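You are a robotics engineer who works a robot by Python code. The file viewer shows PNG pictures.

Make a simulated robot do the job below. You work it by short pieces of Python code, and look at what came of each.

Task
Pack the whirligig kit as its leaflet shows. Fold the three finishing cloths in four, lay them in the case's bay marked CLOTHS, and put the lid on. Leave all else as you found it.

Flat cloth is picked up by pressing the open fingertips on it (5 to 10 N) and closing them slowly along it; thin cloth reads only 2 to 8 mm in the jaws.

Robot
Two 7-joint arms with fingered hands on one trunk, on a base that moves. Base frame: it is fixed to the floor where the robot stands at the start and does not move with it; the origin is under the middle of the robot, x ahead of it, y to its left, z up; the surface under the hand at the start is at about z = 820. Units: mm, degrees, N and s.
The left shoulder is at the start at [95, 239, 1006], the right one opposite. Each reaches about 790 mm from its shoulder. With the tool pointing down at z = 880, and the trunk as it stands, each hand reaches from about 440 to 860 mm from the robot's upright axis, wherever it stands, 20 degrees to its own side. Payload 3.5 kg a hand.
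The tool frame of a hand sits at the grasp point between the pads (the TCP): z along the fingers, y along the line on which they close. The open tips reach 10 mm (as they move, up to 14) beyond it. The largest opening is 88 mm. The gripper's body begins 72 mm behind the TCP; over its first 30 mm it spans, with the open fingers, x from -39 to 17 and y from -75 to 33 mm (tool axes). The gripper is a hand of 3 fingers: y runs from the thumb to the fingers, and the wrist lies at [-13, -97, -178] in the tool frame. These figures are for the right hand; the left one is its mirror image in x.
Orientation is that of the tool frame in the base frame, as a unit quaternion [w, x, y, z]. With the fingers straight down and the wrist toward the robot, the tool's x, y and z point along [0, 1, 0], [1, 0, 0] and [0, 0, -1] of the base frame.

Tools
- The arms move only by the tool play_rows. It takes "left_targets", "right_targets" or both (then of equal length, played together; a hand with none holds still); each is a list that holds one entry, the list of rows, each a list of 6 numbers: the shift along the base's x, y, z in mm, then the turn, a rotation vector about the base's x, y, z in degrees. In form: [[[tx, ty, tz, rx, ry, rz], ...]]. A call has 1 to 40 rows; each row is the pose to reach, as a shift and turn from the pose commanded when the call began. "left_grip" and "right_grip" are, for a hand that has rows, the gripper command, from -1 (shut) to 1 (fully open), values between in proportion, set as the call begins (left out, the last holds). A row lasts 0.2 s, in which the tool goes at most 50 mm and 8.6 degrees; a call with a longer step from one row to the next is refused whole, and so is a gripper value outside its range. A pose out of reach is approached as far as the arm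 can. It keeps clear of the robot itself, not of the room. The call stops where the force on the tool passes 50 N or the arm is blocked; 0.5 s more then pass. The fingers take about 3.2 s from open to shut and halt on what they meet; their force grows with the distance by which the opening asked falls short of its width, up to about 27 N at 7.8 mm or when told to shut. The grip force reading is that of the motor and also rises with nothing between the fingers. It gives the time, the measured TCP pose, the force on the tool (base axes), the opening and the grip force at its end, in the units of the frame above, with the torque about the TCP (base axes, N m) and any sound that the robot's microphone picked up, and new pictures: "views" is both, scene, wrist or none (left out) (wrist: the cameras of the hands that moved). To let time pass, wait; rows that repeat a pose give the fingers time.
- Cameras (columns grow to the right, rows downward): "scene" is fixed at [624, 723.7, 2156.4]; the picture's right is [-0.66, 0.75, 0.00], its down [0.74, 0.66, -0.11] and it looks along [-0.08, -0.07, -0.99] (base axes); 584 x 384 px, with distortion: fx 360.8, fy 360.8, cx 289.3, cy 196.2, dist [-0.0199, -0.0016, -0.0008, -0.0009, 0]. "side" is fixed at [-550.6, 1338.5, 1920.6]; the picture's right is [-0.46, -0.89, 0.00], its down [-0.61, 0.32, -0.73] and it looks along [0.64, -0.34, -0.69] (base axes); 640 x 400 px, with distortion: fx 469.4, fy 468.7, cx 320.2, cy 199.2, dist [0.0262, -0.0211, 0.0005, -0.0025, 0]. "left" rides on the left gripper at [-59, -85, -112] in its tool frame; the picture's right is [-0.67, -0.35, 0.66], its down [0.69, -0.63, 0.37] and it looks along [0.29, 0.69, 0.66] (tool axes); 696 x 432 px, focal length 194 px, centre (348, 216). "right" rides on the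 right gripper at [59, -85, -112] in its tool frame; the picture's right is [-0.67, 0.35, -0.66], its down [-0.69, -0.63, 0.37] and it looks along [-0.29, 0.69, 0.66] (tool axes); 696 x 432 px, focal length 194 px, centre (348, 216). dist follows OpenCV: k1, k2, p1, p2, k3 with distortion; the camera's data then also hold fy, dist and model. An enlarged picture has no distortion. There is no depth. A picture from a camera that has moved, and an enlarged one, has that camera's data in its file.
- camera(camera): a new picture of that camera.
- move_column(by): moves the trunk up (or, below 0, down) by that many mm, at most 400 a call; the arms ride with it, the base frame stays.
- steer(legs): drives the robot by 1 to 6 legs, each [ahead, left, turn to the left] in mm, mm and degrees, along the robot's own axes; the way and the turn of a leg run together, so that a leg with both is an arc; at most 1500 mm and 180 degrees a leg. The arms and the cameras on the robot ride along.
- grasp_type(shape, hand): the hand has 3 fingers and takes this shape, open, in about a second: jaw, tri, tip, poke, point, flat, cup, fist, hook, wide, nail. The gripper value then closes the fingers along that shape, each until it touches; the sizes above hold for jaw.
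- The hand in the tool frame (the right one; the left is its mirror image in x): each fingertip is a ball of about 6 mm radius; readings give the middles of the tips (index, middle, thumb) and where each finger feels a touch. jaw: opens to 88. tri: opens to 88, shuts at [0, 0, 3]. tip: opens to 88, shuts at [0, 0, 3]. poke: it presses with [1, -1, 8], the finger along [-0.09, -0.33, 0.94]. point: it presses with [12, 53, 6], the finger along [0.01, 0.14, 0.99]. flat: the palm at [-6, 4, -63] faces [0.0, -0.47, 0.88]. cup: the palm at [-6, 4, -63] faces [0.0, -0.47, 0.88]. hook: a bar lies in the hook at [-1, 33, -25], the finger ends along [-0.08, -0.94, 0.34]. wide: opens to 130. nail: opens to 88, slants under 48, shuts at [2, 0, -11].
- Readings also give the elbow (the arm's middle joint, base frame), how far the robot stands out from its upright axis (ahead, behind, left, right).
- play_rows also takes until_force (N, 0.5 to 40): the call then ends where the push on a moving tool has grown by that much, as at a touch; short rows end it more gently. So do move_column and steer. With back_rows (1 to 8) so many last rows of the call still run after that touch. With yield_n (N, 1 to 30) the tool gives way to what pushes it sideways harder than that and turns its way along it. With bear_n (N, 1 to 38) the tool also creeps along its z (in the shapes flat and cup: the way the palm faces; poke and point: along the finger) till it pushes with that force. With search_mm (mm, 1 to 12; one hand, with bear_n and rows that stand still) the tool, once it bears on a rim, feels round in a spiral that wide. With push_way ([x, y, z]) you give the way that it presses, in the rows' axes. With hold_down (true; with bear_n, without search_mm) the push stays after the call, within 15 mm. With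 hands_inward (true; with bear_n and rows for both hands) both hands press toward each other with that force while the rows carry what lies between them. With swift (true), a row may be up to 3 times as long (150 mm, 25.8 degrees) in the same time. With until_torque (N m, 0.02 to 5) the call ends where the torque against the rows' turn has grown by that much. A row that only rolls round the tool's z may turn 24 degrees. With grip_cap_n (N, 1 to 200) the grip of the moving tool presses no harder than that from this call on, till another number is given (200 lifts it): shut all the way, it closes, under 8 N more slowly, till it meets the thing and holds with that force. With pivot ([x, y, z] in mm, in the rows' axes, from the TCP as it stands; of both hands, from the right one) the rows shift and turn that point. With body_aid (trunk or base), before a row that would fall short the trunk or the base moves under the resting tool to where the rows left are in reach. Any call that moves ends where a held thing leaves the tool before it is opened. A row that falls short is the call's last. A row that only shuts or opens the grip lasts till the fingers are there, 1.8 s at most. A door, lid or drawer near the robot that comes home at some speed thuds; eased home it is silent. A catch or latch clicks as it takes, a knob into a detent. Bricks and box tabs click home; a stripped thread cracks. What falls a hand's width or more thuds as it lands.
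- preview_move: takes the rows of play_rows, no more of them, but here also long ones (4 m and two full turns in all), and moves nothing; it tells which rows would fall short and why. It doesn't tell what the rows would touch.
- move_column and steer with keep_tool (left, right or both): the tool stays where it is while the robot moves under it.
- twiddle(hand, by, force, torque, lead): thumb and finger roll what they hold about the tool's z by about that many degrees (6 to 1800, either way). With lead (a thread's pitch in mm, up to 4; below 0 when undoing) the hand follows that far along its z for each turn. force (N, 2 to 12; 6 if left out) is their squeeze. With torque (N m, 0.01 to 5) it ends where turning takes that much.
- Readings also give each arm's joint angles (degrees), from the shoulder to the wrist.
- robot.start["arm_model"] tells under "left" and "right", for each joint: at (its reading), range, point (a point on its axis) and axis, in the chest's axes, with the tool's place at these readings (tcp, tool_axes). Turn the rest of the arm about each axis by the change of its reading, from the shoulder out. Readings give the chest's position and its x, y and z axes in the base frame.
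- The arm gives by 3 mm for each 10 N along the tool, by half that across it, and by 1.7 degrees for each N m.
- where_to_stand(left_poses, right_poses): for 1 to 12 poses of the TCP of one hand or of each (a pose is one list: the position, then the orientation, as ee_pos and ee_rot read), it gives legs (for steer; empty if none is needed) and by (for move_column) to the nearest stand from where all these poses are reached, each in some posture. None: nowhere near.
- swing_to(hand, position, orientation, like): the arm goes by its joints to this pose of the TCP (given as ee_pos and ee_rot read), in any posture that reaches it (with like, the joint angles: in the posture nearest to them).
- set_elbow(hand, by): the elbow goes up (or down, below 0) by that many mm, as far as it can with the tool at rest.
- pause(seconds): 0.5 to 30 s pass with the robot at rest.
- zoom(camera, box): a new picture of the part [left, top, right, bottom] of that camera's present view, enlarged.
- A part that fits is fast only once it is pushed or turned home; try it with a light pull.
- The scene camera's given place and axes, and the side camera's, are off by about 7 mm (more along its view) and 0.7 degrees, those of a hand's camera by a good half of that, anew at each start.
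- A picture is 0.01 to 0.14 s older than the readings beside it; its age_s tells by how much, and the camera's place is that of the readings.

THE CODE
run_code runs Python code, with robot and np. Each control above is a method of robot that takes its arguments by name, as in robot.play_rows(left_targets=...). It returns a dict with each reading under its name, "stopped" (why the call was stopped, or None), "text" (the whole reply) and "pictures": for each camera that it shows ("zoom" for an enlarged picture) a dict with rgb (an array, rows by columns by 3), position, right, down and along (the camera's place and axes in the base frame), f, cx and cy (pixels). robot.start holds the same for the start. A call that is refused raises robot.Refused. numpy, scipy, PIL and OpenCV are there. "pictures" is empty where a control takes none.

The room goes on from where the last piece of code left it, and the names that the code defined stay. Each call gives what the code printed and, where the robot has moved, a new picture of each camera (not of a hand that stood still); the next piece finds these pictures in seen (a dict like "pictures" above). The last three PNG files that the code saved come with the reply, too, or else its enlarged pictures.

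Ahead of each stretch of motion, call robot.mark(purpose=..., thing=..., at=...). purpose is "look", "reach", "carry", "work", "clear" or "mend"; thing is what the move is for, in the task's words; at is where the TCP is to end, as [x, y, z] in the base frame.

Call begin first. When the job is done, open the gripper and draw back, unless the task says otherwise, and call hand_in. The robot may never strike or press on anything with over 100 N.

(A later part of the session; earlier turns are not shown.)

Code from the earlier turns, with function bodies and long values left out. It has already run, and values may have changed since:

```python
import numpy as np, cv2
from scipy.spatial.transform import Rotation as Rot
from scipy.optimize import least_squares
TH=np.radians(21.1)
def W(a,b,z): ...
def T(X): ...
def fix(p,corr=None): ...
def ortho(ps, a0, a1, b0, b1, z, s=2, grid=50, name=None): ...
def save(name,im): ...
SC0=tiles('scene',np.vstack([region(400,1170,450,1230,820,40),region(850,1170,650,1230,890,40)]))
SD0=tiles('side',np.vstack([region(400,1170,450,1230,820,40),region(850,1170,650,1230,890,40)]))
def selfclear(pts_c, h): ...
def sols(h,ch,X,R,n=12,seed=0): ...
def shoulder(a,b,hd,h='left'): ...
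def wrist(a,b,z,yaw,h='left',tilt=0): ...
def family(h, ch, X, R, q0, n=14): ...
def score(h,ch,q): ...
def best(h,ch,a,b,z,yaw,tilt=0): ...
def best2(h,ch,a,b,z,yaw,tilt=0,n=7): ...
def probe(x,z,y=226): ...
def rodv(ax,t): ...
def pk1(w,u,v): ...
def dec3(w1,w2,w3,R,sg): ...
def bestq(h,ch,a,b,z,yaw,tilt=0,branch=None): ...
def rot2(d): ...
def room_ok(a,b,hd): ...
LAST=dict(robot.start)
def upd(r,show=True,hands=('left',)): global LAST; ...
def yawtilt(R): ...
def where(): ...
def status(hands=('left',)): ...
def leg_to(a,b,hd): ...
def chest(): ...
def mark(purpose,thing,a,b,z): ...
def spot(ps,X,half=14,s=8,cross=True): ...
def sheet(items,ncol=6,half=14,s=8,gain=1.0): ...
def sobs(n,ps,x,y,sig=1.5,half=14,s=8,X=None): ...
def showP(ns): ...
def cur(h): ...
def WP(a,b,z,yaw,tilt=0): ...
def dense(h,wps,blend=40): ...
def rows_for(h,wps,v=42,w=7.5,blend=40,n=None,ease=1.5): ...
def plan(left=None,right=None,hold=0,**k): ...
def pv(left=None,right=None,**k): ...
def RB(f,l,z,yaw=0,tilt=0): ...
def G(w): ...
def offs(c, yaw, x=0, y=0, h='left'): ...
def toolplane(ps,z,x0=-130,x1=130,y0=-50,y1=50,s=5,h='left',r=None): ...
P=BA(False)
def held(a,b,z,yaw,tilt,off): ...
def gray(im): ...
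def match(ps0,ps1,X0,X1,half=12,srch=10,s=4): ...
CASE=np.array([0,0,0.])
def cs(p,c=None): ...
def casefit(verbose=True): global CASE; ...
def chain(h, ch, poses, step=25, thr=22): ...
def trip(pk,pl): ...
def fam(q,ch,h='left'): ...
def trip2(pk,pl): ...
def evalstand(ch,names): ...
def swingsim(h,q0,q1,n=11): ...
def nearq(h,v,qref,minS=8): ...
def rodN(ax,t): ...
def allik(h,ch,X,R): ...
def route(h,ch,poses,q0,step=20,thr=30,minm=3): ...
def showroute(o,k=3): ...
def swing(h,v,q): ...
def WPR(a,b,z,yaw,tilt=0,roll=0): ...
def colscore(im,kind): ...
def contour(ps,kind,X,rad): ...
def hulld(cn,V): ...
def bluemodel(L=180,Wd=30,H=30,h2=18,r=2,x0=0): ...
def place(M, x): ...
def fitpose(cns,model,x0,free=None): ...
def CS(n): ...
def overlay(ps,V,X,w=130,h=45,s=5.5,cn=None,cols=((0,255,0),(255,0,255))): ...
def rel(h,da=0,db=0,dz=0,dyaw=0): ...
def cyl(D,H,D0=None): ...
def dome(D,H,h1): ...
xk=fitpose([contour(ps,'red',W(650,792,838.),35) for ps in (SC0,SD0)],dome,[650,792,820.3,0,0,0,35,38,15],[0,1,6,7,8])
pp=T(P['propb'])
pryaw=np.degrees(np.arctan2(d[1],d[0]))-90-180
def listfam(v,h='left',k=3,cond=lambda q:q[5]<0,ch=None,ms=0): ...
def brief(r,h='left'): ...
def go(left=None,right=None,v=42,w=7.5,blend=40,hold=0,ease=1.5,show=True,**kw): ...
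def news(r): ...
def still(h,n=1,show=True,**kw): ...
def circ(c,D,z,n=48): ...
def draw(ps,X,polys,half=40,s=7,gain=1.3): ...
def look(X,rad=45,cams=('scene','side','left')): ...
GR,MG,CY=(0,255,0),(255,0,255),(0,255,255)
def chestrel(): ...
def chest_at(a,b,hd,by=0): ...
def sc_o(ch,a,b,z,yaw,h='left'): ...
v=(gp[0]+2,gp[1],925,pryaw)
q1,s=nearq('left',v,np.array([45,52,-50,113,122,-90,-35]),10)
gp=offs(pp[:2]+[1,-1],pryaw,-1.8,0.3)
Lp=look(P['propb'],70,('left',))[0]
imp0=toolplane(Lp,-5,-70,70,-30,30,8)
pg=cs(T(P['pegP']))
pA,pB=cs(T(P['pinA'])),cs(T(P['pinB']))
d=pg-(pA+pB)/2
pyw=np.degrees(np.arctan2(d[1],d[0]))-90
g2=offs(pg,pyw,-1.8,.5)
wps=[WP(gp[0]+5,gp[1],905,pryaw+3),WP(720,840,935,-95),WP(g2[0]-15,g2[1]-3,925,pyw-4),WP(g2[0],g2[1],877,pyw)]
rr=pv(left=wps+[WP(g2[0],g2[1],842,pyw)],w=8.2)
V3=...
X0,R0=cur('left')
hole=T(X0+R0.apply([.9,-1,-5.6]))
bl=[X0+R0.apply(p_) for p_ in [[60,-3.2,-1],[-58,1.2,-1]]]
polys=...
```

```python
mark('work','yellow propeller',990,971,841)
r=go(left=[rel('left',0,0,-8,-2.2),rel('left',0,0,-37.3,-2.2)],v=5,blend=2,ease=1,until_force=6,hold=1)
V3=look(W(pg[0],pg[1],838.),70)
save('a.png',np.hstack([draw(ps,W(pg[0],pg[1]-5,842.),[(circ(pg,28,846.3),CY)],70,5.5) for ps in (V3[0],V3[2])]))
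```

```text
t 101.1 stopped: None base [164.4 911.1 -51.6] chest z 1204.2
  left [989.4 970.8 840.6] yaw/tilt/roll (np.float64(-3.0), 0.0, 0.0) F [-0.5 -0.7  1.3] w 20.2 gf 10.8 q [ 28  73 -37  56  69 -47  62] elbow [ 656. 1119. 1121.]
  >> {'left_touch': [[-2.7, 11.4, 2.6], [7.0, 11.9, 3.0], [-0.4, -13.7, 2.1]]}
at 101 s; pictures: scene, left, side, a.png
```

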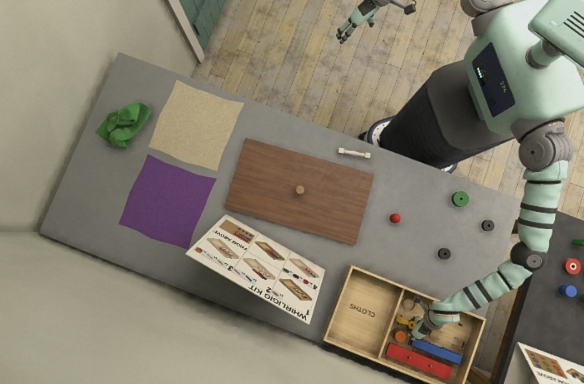

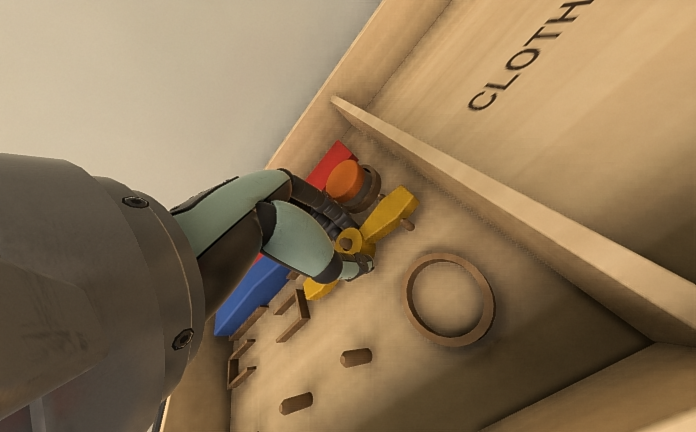

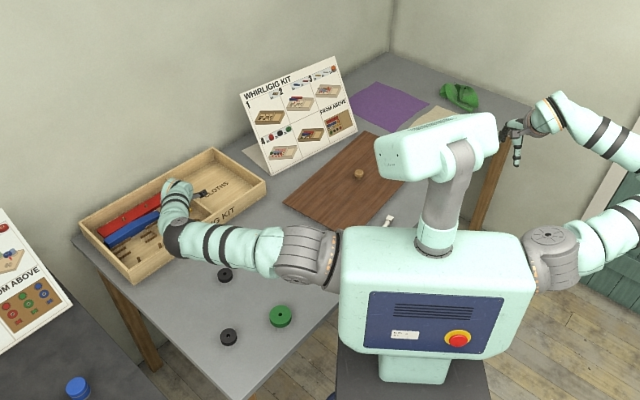

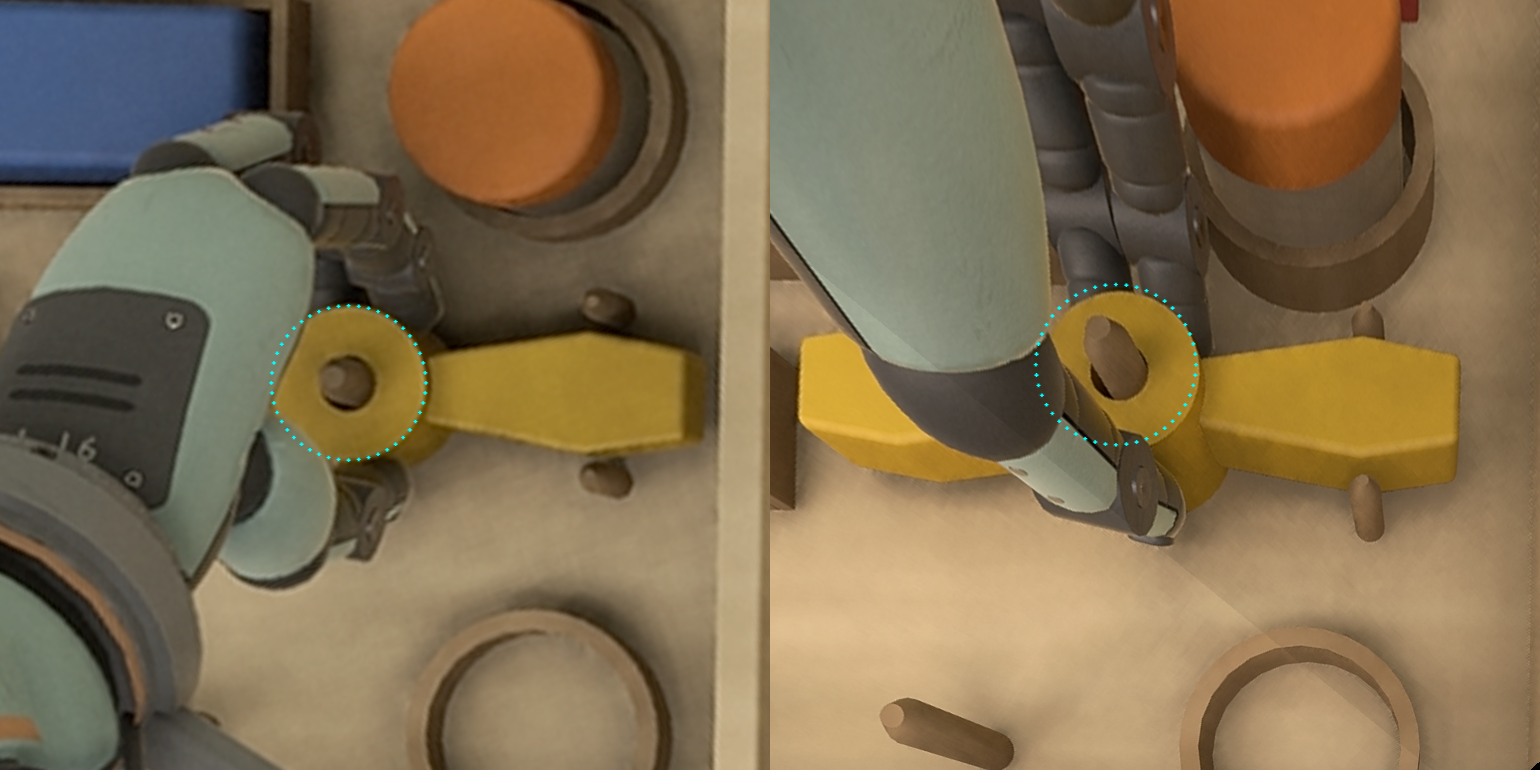

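```python
mark('clear','yellow propeller',985,971,920)
r=still('left',1,left_grip=G(33),show=False)
sl,sr=T(P['spL']),T(P['spR']); sp=(sl+sr)/2; d=sl-sr; spy=np.degrees(np.arctan2(d[1],d[0]))-270; print(sp,spy,np.linalg.norm(d))
SO=[1.5,-.5,3.8]; TL=8
wps=[rel('left',0,0,85),WP(730,800,950,-90),held(sp[0]+12,sp[1]+10,915,spy+3,TL,SO),held(sp[0],sp[1],868,spy,TL,SO)]
rr=pv(left=wps+[held(sp[0],sp[1],830.3,spy,TL,SO)],w=8.2)
mark('reach','white spindle',sp[0],sp[1],834)
if 'every row' in rr['text']:
    r=go(left=wps,w=8.2,v=42,blend=[30,60,30])
    Ls=look(W(sp[0],sp[1],835.),70,('left',))[0]
    def sq(c,yaw,z,L=20,Wd=20): return [W(*(np.array(c[:2])+rot2(yaw)@[x*Wd/2,y*L/2]),z) for x,y in[(1,1),(1,0),(1,-1),(0,-1),(-1,-1),(-1,0),(-1,1),(0,1)]]
    polys=[(sq(sl,spy,840.3),GR),(sq(sr,spy,840.3),GR)]
    save('a.png',np.hstack([draw(ps,W(sp[0],sp[1],840.),polys,70,5.5) for ps in (SC0,Ls)]))
```

```text
[473.  567.7 839.2] -169.5642253283986 99.94939224566505
25 rows: every row is in reach
t 108.3 stopped: None base [164.4 911.1 -51.6] chest z 1204.4
  left [472.6 568.8 872.5] yaw/tilt/roll (np.float64(-169.6), 8.1, 0.1) F [-1. -1. -1.] w 31.9 gf 0.0 q [ 57  27 -50  69 129 -93 -52] elbow [ 596.  868. 1058.]
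at 108 s; pictures: scene, left, side, a.png
```

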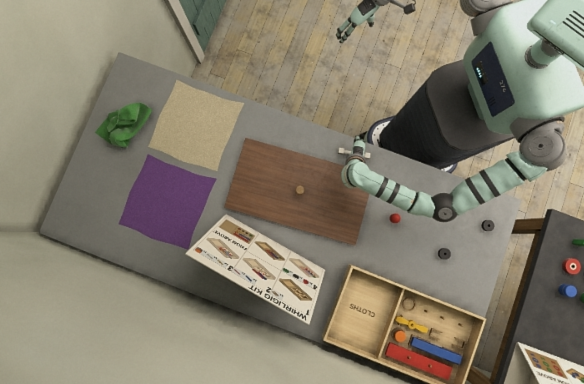

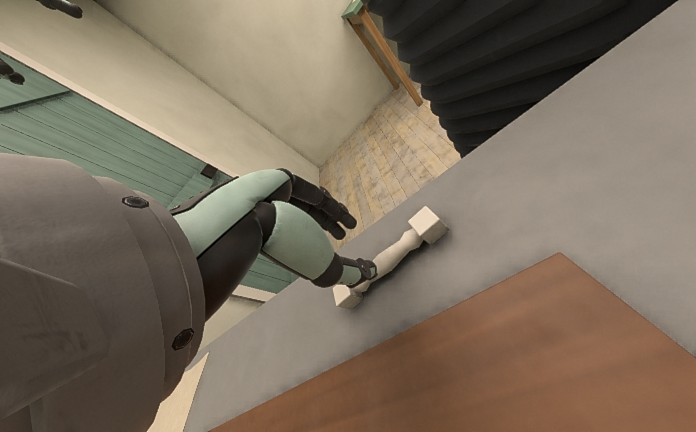

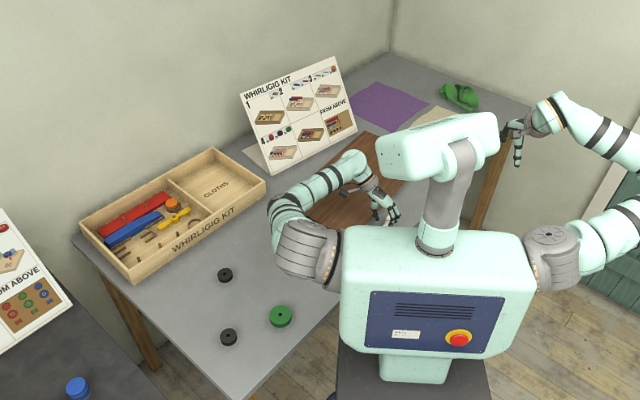

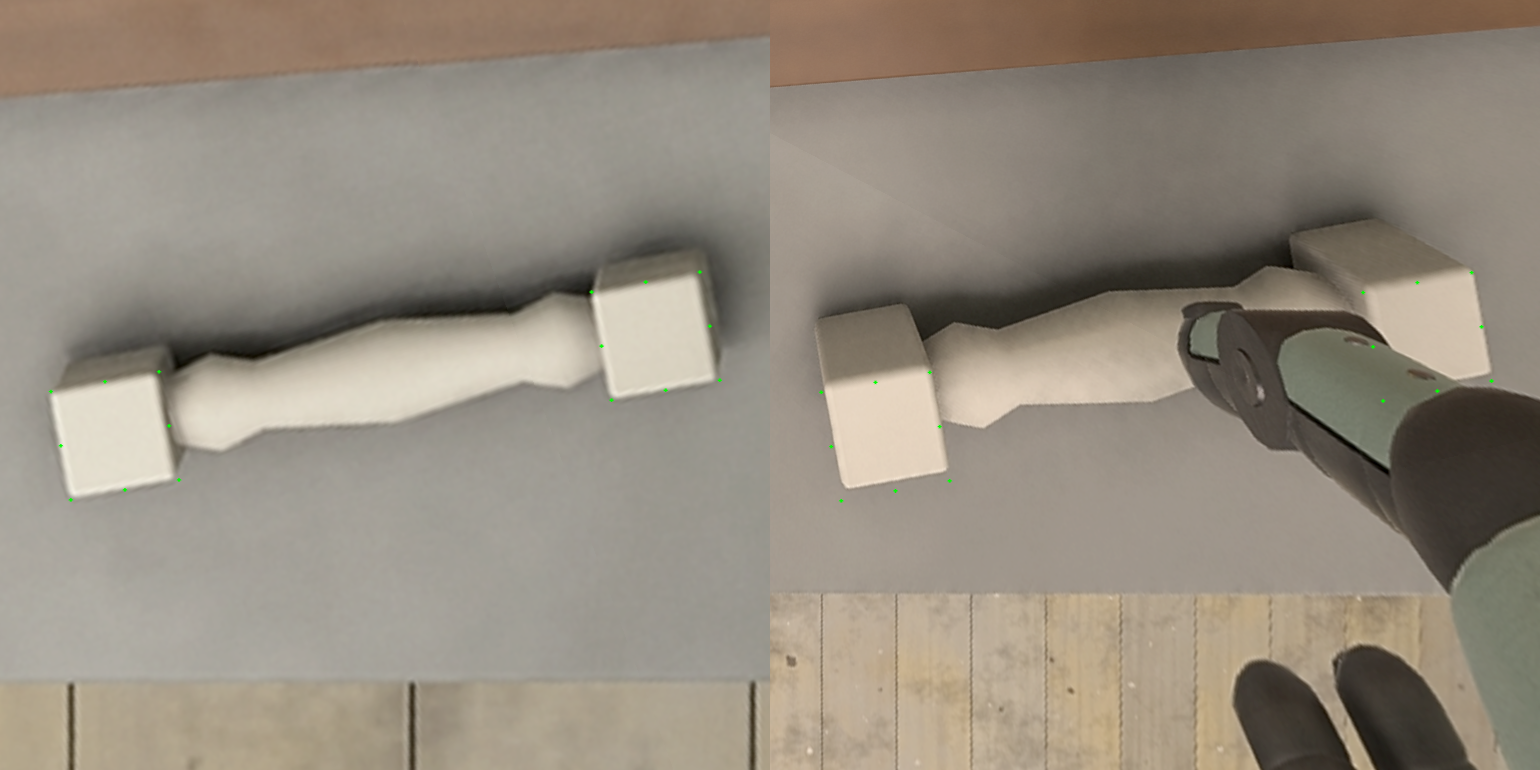

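```python
SO=[1.8,-.5,3.6]
r=go(left=[held(sp[0]+1,sp[1],830.4,spy,TL,SO)],v=12)
r=still('left',1,left_grip=-1,grip_cap_n=15)
save('b.png',ortho(SC0,965,1010,1035,1190,837.8,9,5))
sc_=cs([986.4,1112.3,828.2]); syaw=-.3+CASE[2]; print(sc_)
wps=[held(sp[0]+5,sp[1]+3,905,spy+3,TL,SO),held(730,830,940,-90,TL,SO),held(sc_[0]-20,sc_[1]-10,925,syaw-4,TL,SO),held(sc_[0],sc_[1],872,syaw,TL,SO)]
rr=pv(left=wps+[held(sc_[0],sc_[1],840,syaw,TL,SO)],w=8.2)
mark('carry','white spindle',sc_[0],sc_[1],843)
if 'every row' in rr['text']:
    r=go(left=wps,w=8.2,v=40,hold=1,blend=[30,60,30])
    V3=look(W(sc_[0],sc_[1],860.),80)
    save('a.png',np.hstack([draw(ps,W(sc_[0],sc_[1],882.),[(sq(sc_[:2]+rot2(syaw)@[0,k*50],syaw,882),GR) for k in(1,-1)],75,3.4) for ps in V3]))
```

```text
t 109.7 stopped: None base [164.4 911.1 -51.6] chest z 1204.5
  left [474.1 569.3 833.9] yaw/tilt/roll (np.float64(-169.6), 8.2, 0.1) F [-0.9  0.  -0.8] w 31.9 gf 0.0 q [ 55  24 -50  63 126 -92 -58] elbow [ 582.  866. 1043.]
t 111.4 stopped: None base [164.4 911.1 -51.6] chest z 1204.4
  left [474.4 569.3 834. ] yaw/tilt/roll (np.float64(-169.6), 8.1, 0.1) F [-0.8  0.1 -0.5] w 9.5 gf 15.0 q [ 55  24 -50  63 126 -92 -58] elbow [ 583.  865. 1043.]
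  >> {'left_touch': [[-4.2, 6.7, 4.5], [8.4, 6.2, 3.3], [-0.2, -10.3, 2.3]]}
[ 991.7 1112.5  828.2]
25 rows: every row is in reach
t 117.6 stopped: None base [164.4 911.1 -51.6] chest z 1205.0
  left [ 991.8 1110.8  875. ] yaw/tilt/roll (np.float64(-1.3), 7.9, -0.1) F [-1.7 -0.7  0.6] w 8.4 gf 14.9 q [ -3  82 -14  63  67 -33  56] elbow [ 617. 1208. 1151.]
  >> {'left_touch': [[-5.4, 7.2, 3.9], [8.2, 6.8, 2.4], [-0.6, -10.1, 3.8]]}
at 118 s; pictures: scene, left, side, b.png, a.png
```

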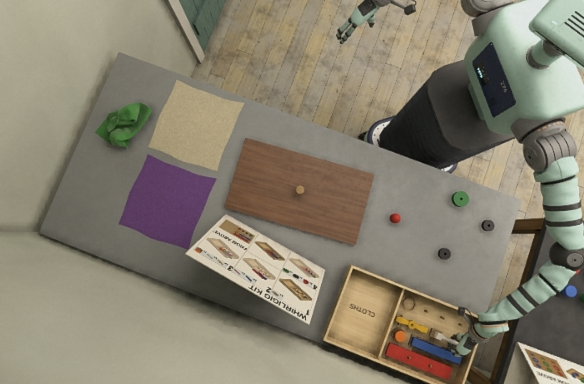

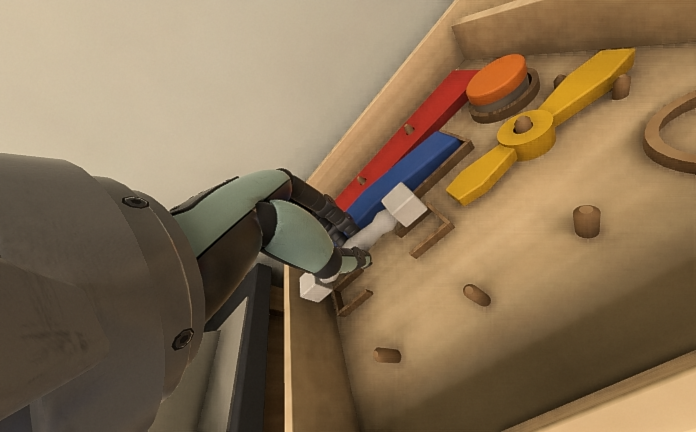

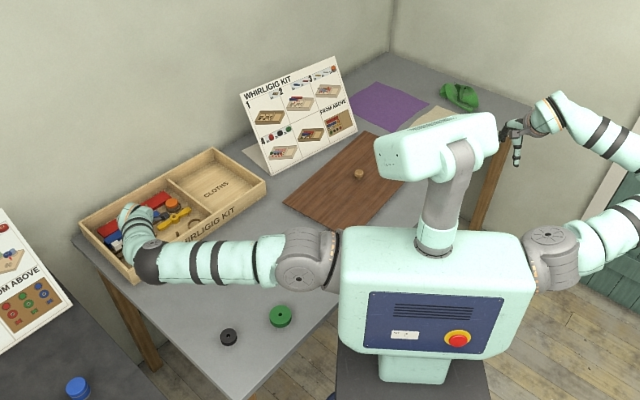

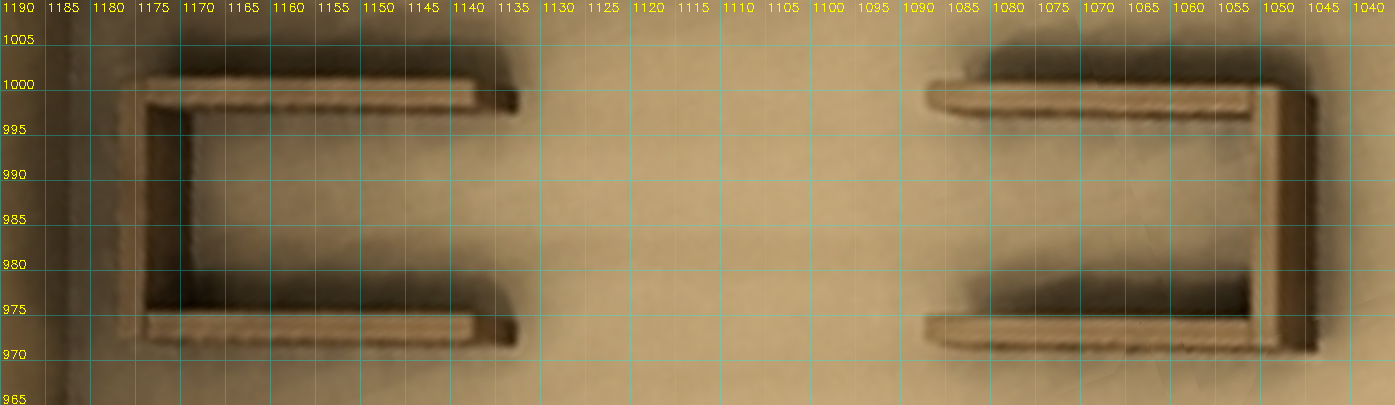

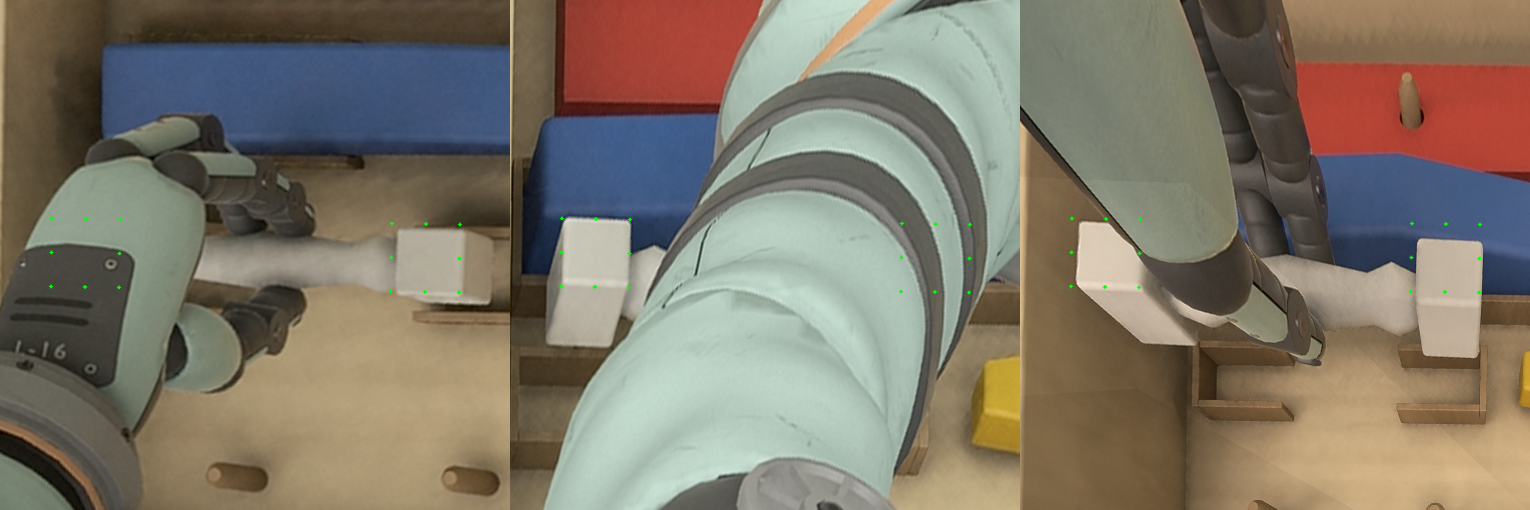

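```python
XR=W(990,1062,876.); XL=W(992,1162,876.)
VW=[(V3[0],XR),(V3[1],XL),(V3[2],XR),(V3[2],XL)]
ims=[draw(ps,X,[],24,12,1.0) for ps,X in VW]
save('a.png',np.vstack([np.hstack(ims[:2]),np.hstack(ims[2:])]))
```

```text
at 118 s; pictures: a.png
```

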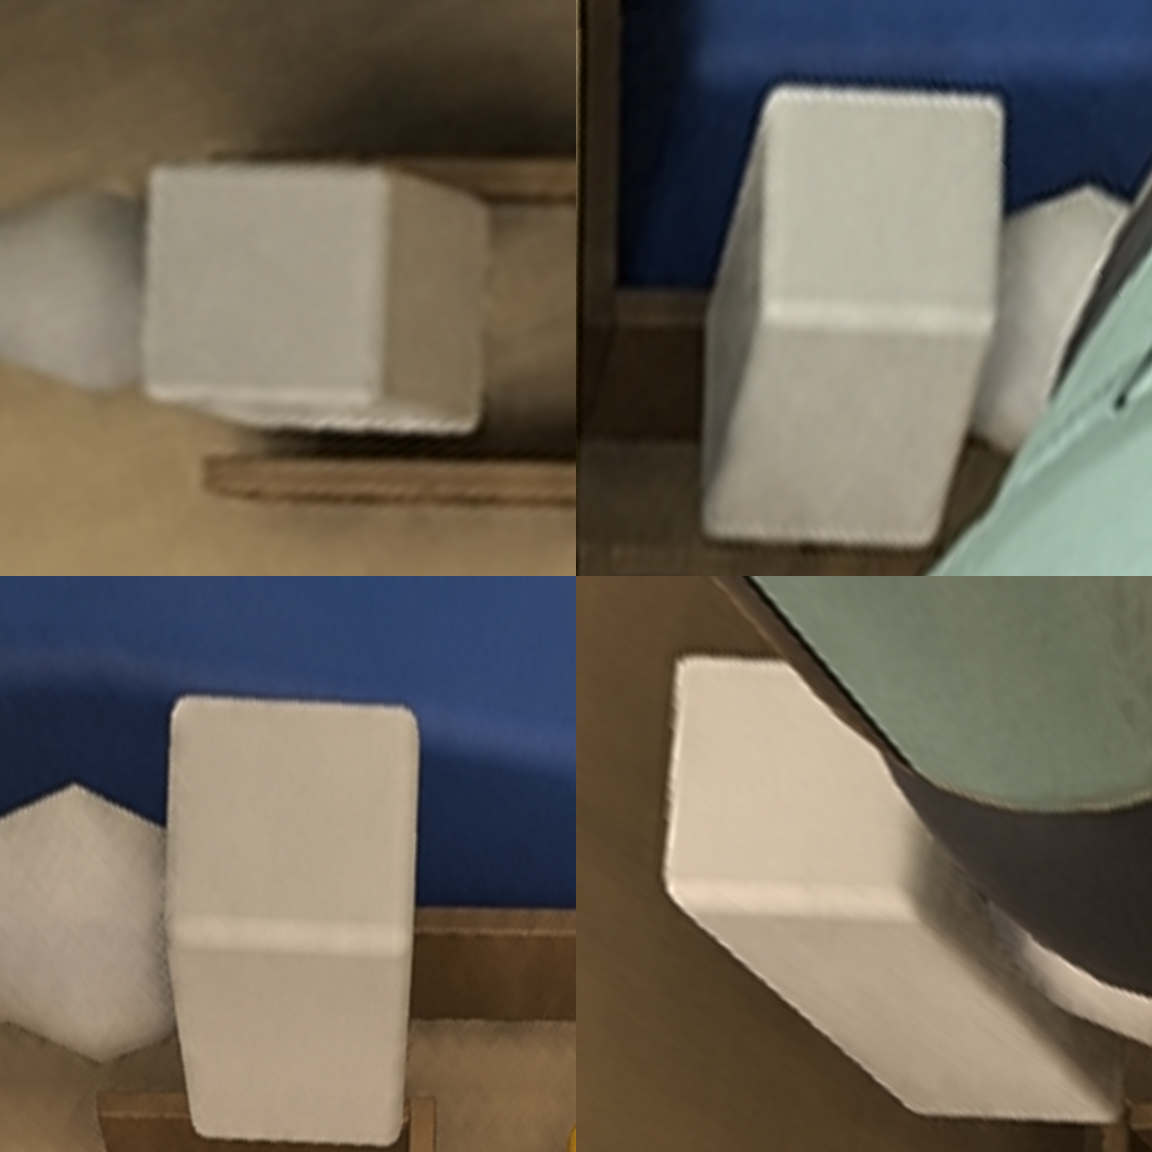

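```python
def cornerfit(picks,x0,sel,half=24,s=12):
    def f(x):
        Rm=Rot.from_euler('ZYX',[x[3]+np.degrees(TH),x[4],x[5]],degrees=True); r=[]
        for i in sel:
            ps,X=VW[i]; o=fix(ps[0])['position']; a,b,z=T(X)
            for m,(px,py) in picks[i]:
                V=W(*x[:3])+Rm.apply(m); H=T(o+(V-o)*(z-o[2])/(V[2]-o[2])); r+=[H[0]-(a+half-py/s),H[1]-(b+half-px/s)]
        return np.array(r)
    o=least_squares(f,x0); print(sel,np.round(o.x,2).tolist(),'rms',np.sqrt((o.fun**2).mean()).round(2)); return o.x
e=9.7
picks={0:[((e,-40.3,e),(152,167)),((e,-59.7,e),(388,170)),((-e,-40.3,e),(145,398)),((-e,-59.7,e),(381,401)),((-e,-59.7,-e),(481,433)),((e,-59.7,-e),(490,203))],
1:[((e,59.7,e),(197,87)),((e,40.3,e),(427,97)),((-e,59.7,e),(187,311)),((-e,40.3,e),(419,322)),((-e,59.7,-e),(127,540)),((-e,40.3,-e),(362,547))],
2:[((e,-40.3,e),(174,120)),((e,-59.7,e),(418,130)),((-e,-40.3,e),(168,353)),((-e,-59.7,e),(413,366)),((-e,-40.3,-e),(193,563)),((-e,-59.7,-e),(403,571))],
3:[((e,59.7,e),(102,81)),((-e,59.7,e),(90,313)),((-e,59.7,-e),(338,540)),((-e,40.3,-e),(545,546))]}
for sel in ([0,1],[2,3],[0,1,2,3]): xs=cornerfit(picks,[991,1112,872,-1,0,0],sel)
sc_=cs([986.5,1112.4,828.2]); print(sc_,syaw)
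save('a.png',sheet([(n,V3[2],CS(n)) for n in ['crS1','crS2','pegG','peg1']],4,gain=1.3))
```

```text
[0, 1] [991.4, 1111.94, 871.41, -1.94, 1.22, 0.84] rms 0.24
[2, 3] [991.04, 1111.52, 870.84, -1.61, 1.73, 1.09] rms 0.21
[0, 1, 2, 3] [991.44, 1111.82, 870.83, -2.07, 1.43, 0.84] rms 0.38
[ 991.8 1112.6  828.2] -0.8488011102293918
at 118 s; pictures: a.png
```

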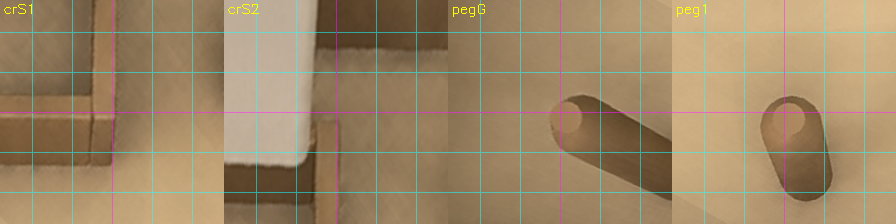

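```python
r=go(left=[rel('left',.3,.6,-15,1),rel('left',.3,.6,-32,1)],v=5,blend=2,ease=1,until_force=6,hold=1)
V3=look(W(sc_[0],sc_[1],840.),80)
save('a.png',np.hstack([draw(ps,W(sc_[0],sc_[1],838.),[],75,5) for ps in (V3[0],V3[2])]))
```

```text
t 119.8 stopped: None base [164.4 911.1 -51.6] chest z 1205.0
  left [ 991.1 1111.8  843.4] yaw/tilt/roll (np.float64(-0.4), 7.8, -0.0) F [-0.2 -1.6 -0.6] w 8.4 gf 14.7 q [  0  77 -16  59  62 -32  56] elbow [ 617. 1198. 1126.]
  >> {'left_touch': [[-4.6, 7.1, 3.8], [8.3, 7.7, 2.7], [0.3, -9.7, 2.5]]}
at 120 s; pictures: scene, left, side, a.png
```

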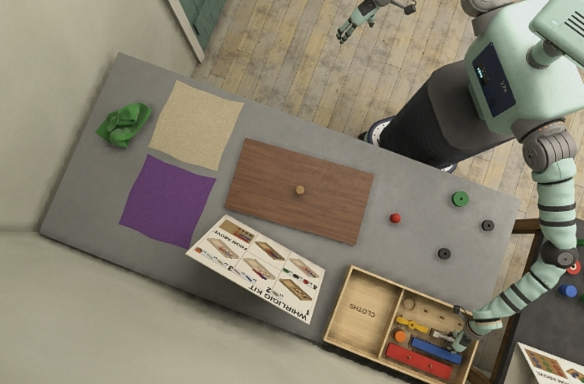

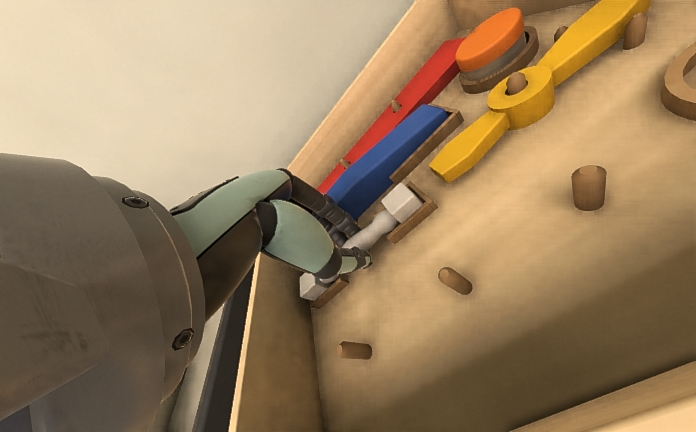

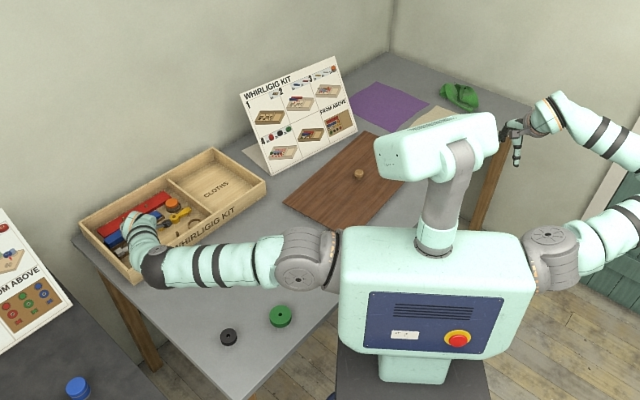

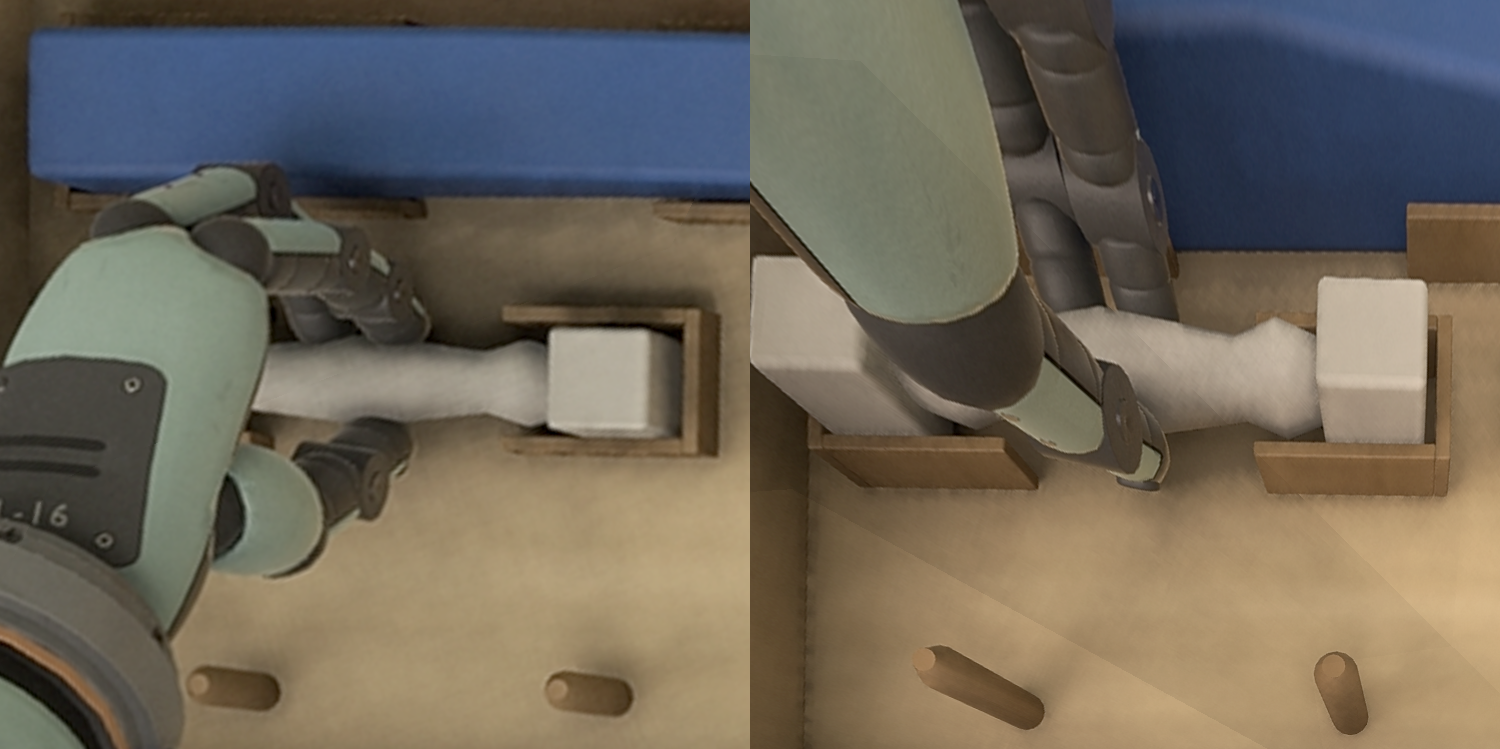

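```python
mark('clear','white spindle',985,1105,920)
r=still('left',1,left_grip=G(22),show=False)
ky=-35; gk=offs(xk,ky,-1.8,.5)
r=go(left=[rel('left',-3,0,40)],v=25,ease=1,show=False)
mark('reach','red nose cone',gk[0],gk[1],840)
wps=[WP(960,1080,925,-5),WP(gk[0]+15,gk[1]+15,920,ky),WP(gk[0],gk[1],880,ky)]
rr=pv(left=wps+[WP(gk[0],gk[1],840,ky)])
if 'every row' in rr['text']:
    r=go(left=wps,left_grip=G(48))
    Lk=look(W(xk[0],xk[1],838.),40,('left',))[0]
    xkl=fitpose([contour(Lk,'red',W(650,792,838.),35)],dome,xk,[0,1])
rk0=np.array([923.3,941.3,837.3])
save('a.png',np.hstack([draw(ps,W(*rk0),[(circ(rk0,38,837.3),GR),(circ(rk0,44,837.3),GR)],30,10) for ps in (SC0,SD0)]))
casefit();
```

```text
15 rows: every row is in reach
t 125.9 stopped: None base [164.4 911.1 -51.6] chest z 1205.0
  left [649.9 792.1 879.2] yaw/tilt/roll (np.float64(-34.6), -0.3, 0.1) F [-2.2 -0.   0. ] w 46.5 gf 0.2 q [ 16  66 -32 130  52 -94 103] elbow [ 629. 1140. 1075.]
fit [649.53, 793.09, 820.3, 0.0, 0.0, 0.0, 35.06, 36.98, 18.69] inliers [(0.81, 189)]
case [4.19, 0.01, -0.53] n 10 res 0.17
at 126 s; pictures: scene, left, side, a.png
```

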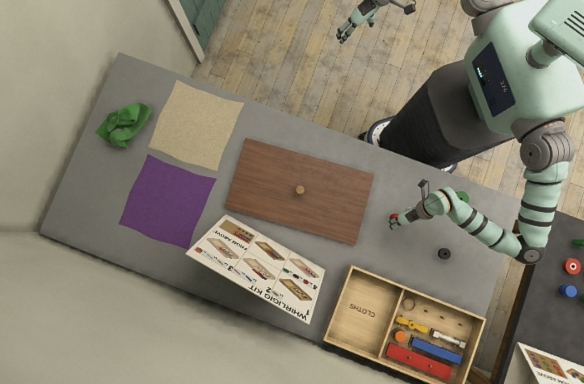

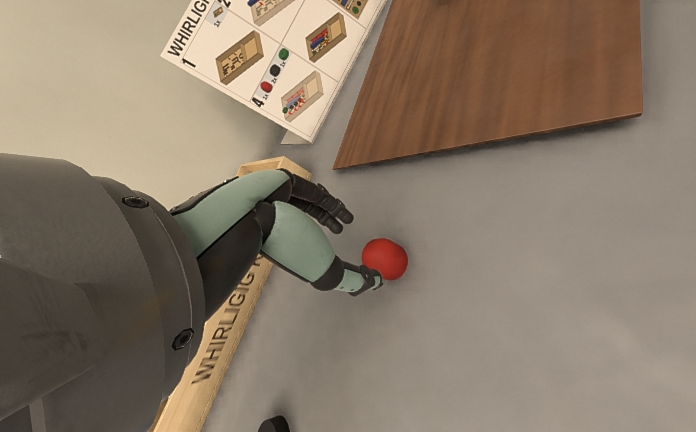

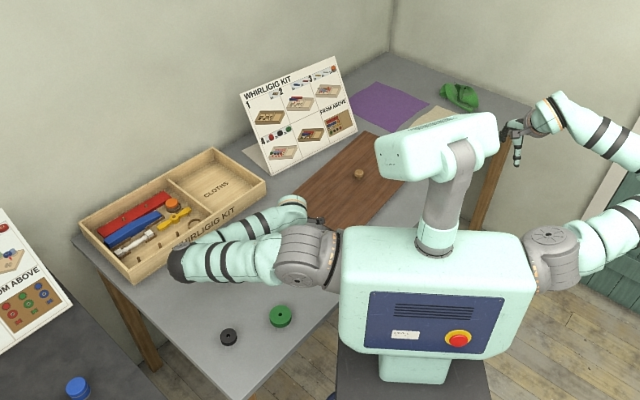

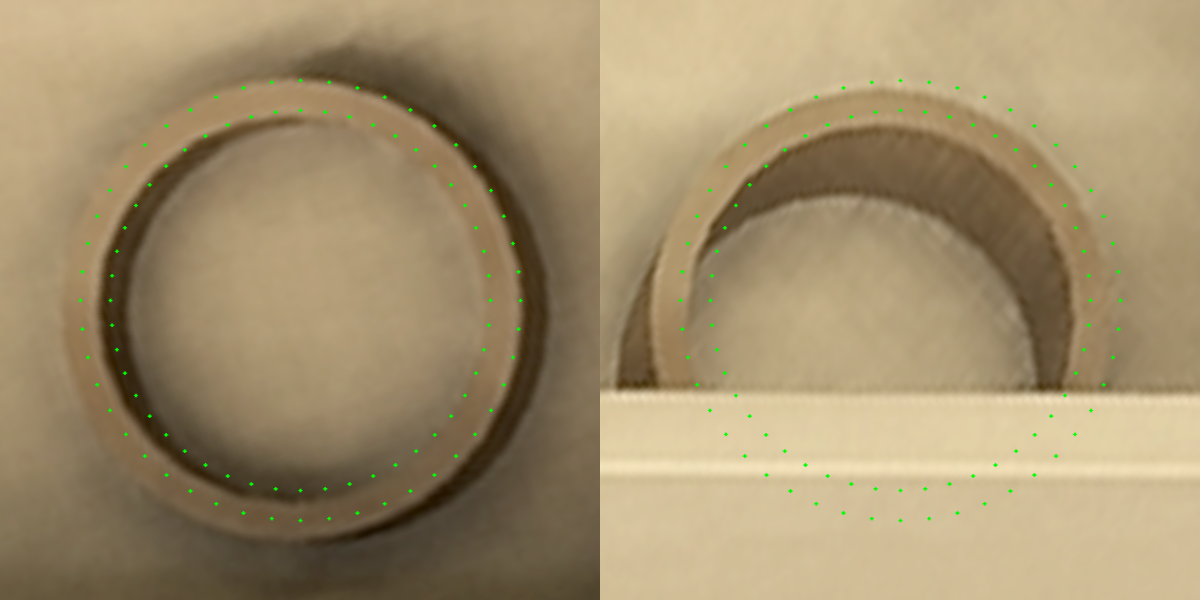

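```python
rk=cs([922.6,942.5,836.2]); g2=offs(rk,ky,-1.8,.5)+[-.4,-.4]
r=go(left=[WP(gk[0]-.1,gk[1]-.6,839.5,ky)],v=14)
r=still('left',1,left_grip=-1,grip_cap_n=14); zg=LAST['left_ee_pos'][2]-820.3
wps=[WP(gk[0],gk[1],900,ky),WP(800,875,928,ky),WP(g2[0]-5,g2[1]-3,925,ky),WP(g2[0],g2[1],866,ky)]
rr=pv(left=wps+[WP(g2[0],g2[1],848,ky)])
mark('carry','red nose cone',g2[0],g2[1],847)
if 'every row' in rr['text']:
    r=go(left=wps,v=36,hold=1,blend=30)
    zb=LAST['left_ee_pos'][2]-zg; X=W(rk[0],rk[1],zb+5); V3=look(X)
    for sel in ([0],[2]): fitpose([contour(V3[i],'red',W(rk[0],rk[1],zb+18),30) for i in sel],dome,[rk[0],rk[1],zb,0,0,0,34.6,36.8,18.7],[0,1])
    print(rk); save('a.png',np.hstack([draw(ps,X,[(circ(rk,38.2,836.2),GR),(circ(rk,45,836.2),GR),(circ(rk,35,zb),CY)],36) for ps in V3]))
```

```text
t 127.4 stopped: None base [164.4 911.1 -51.6] chest z 1205.0
  left [648.5 790.9 840.1] yaw/tilt/roll (np.float64(-35.1), 0.3, 0.2) F [-1.6  0.3  0.5] w 46.5 gf 0.1 q [ 13  62 -36 125  43 -88 100] elbow [ 617. 1140. 1054.]
t 128.8 stopped: None base [164.4 911.1 -51.6] chest z 1205.0
  left [648.6 791.1 840.1] yaw/tilt/roll (np.float64(-35.1), 0.3, 0.2) F [-1.6  0.2  0.5] w 28.0 gf 13.6 q [ 13  62 -36 125  43 -88 100] elbow [ 617. 1140. 1054.]
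  >> {'left_touch': [[-3.4, 17.5, 3.0], [7.9, 16.8, 2.4], [0.1, -17.0, 3.6]]}
12 rows: every row is in reach
t 132.5 stopped: None base [164.4 911.1 -51.6] chest z 1203.2
  left [925.4 941.3 865.9] yaw/tilt/roll (np.float64(-35.1), 0.0, -0.3) F [-0.3 -1.1 -1. ] w 27.2 gf 14.2 q [ 11  80 -23  75  86 -40  24] elbow [ 637. 1174. 1141.]
  >> {'left_touch': [[-4.0, 16.2, 3.1], [7.6, 17.5, 4.5], [0.2, -18.4, 3.0]]}
fit [925.13, 943.9, 846.1, 0.0, 0.0, 0.0, 34.6, 36.8, 18.7] inliers [(0.29, 93)]
fit [926.92, 942.6, 846.1, 0.0, 0.0, 0.0, 34.6, 36.8, 18.7] inliers [(0.61, 415)]
[926.3 943.2 836.2]
at 133 s; pictures: scene, left, side, a.png
```

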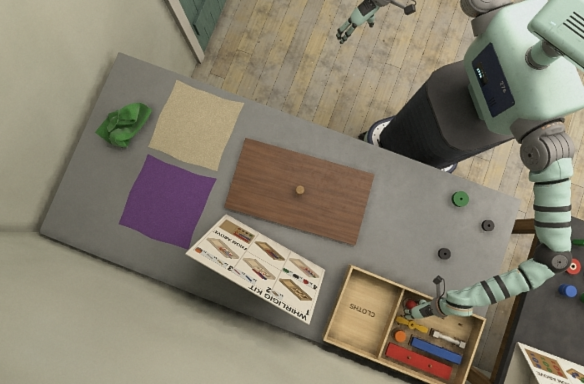

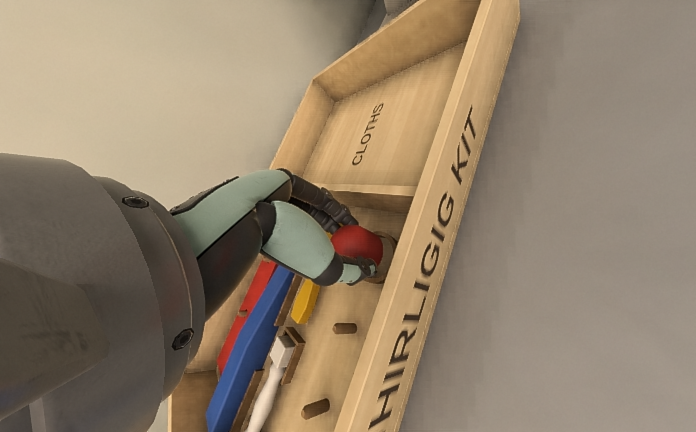

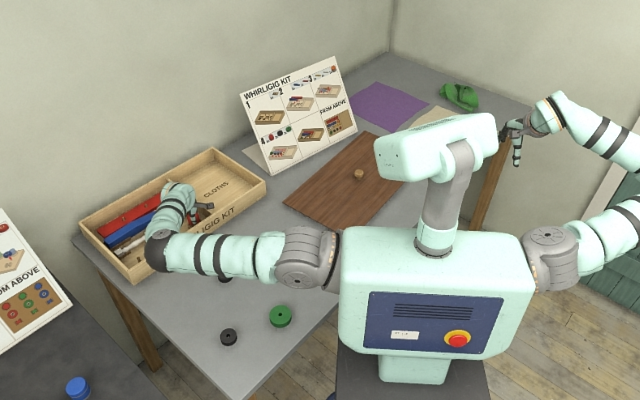

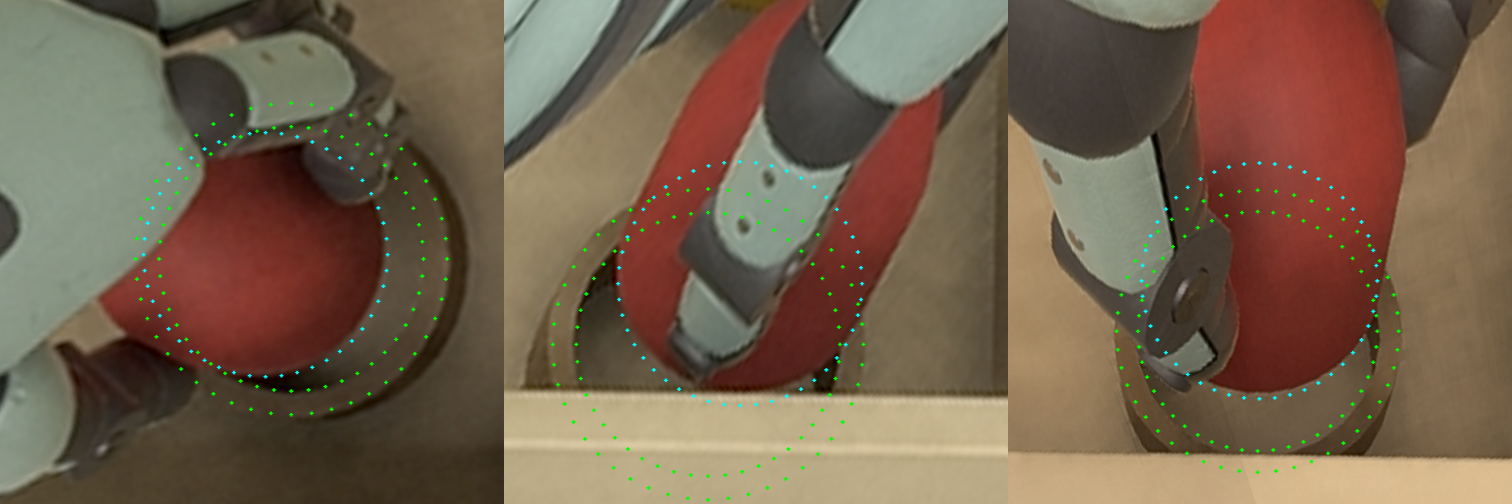

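```python
r=go(left=[rel('left',-.2,.1,-18.4)],v=4.5,ease=1,until_force=6,hold=1)
if not r['stopped'] and abs(r['left_ee_pos'][2]-848)<1.2:
    mark('clear','red nose cone',925,941,915)
    r=still('left',1,left_grip=G(42),show=False)
    w1=T(P['w1b']); wy=-30; gw1=offs(w1,wy,-1.8,.5)+[-.4,-.6]
    r=go(left=[rel('left',0,0,30)],v=22,ease=1,show=False)
    mark('reach','black wheel',gw1[0],gw1[1],832)
    wps=[WP(920,943,925,ky),WP(gw1[0]+20,gw1[1]-5,920,wy),WP(gw1[0],gw1[1],862,wy)]
    rr=pv(left=wps+[WP(gw1[0],gw1[1],832,wy)])
    if 'every row' in rr['text']:
        r=go(left=wps,left_grip=G(55))
        Lk=look(P['w1b'],40,('left',))[0]
        save('a.png',draw(Lk,P['w1b'],[(circ(w1,10,834.8,16),GR),(circ(w1,42,834.8),GR)],30,10))
```

```text
t 134.1 stopped: None base [164.4 911.1 -51.6] chest z 1203.2
  left [924.9 941.3 847.6] yaw/tilt/roll (np.float64(-35.1), 0.0, -0.3) F [ 0.  -0.8 -0.9] w 27.4 gf 13.8 q [ 11  77 -23  73  84 -39  23] elbow [ 636. 1171. 1128.]
  >> {'left_touch': [[-4.5, 16.3, 2.7], [8.2, 16.7, 3.0], [-0.9, -18.9, 2.9]]}
10 rows: every row is in reach
t 138.7 stopped: None base [164.5 911.2 -51.6] chest z 1203.6
  left [ 706.1 1006.7  862.5] yaw/tilt/roll (np.float64(-30.1), 0.1, 0.3) F [ 1.1 -1.2  0.2] w 55.7 gf 0.1 q [  7 114 -64 130   0 -41 140] elbow [ 613. 1194. 1299.]
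at 139 s; pictures: scene, left, side, a.png
```

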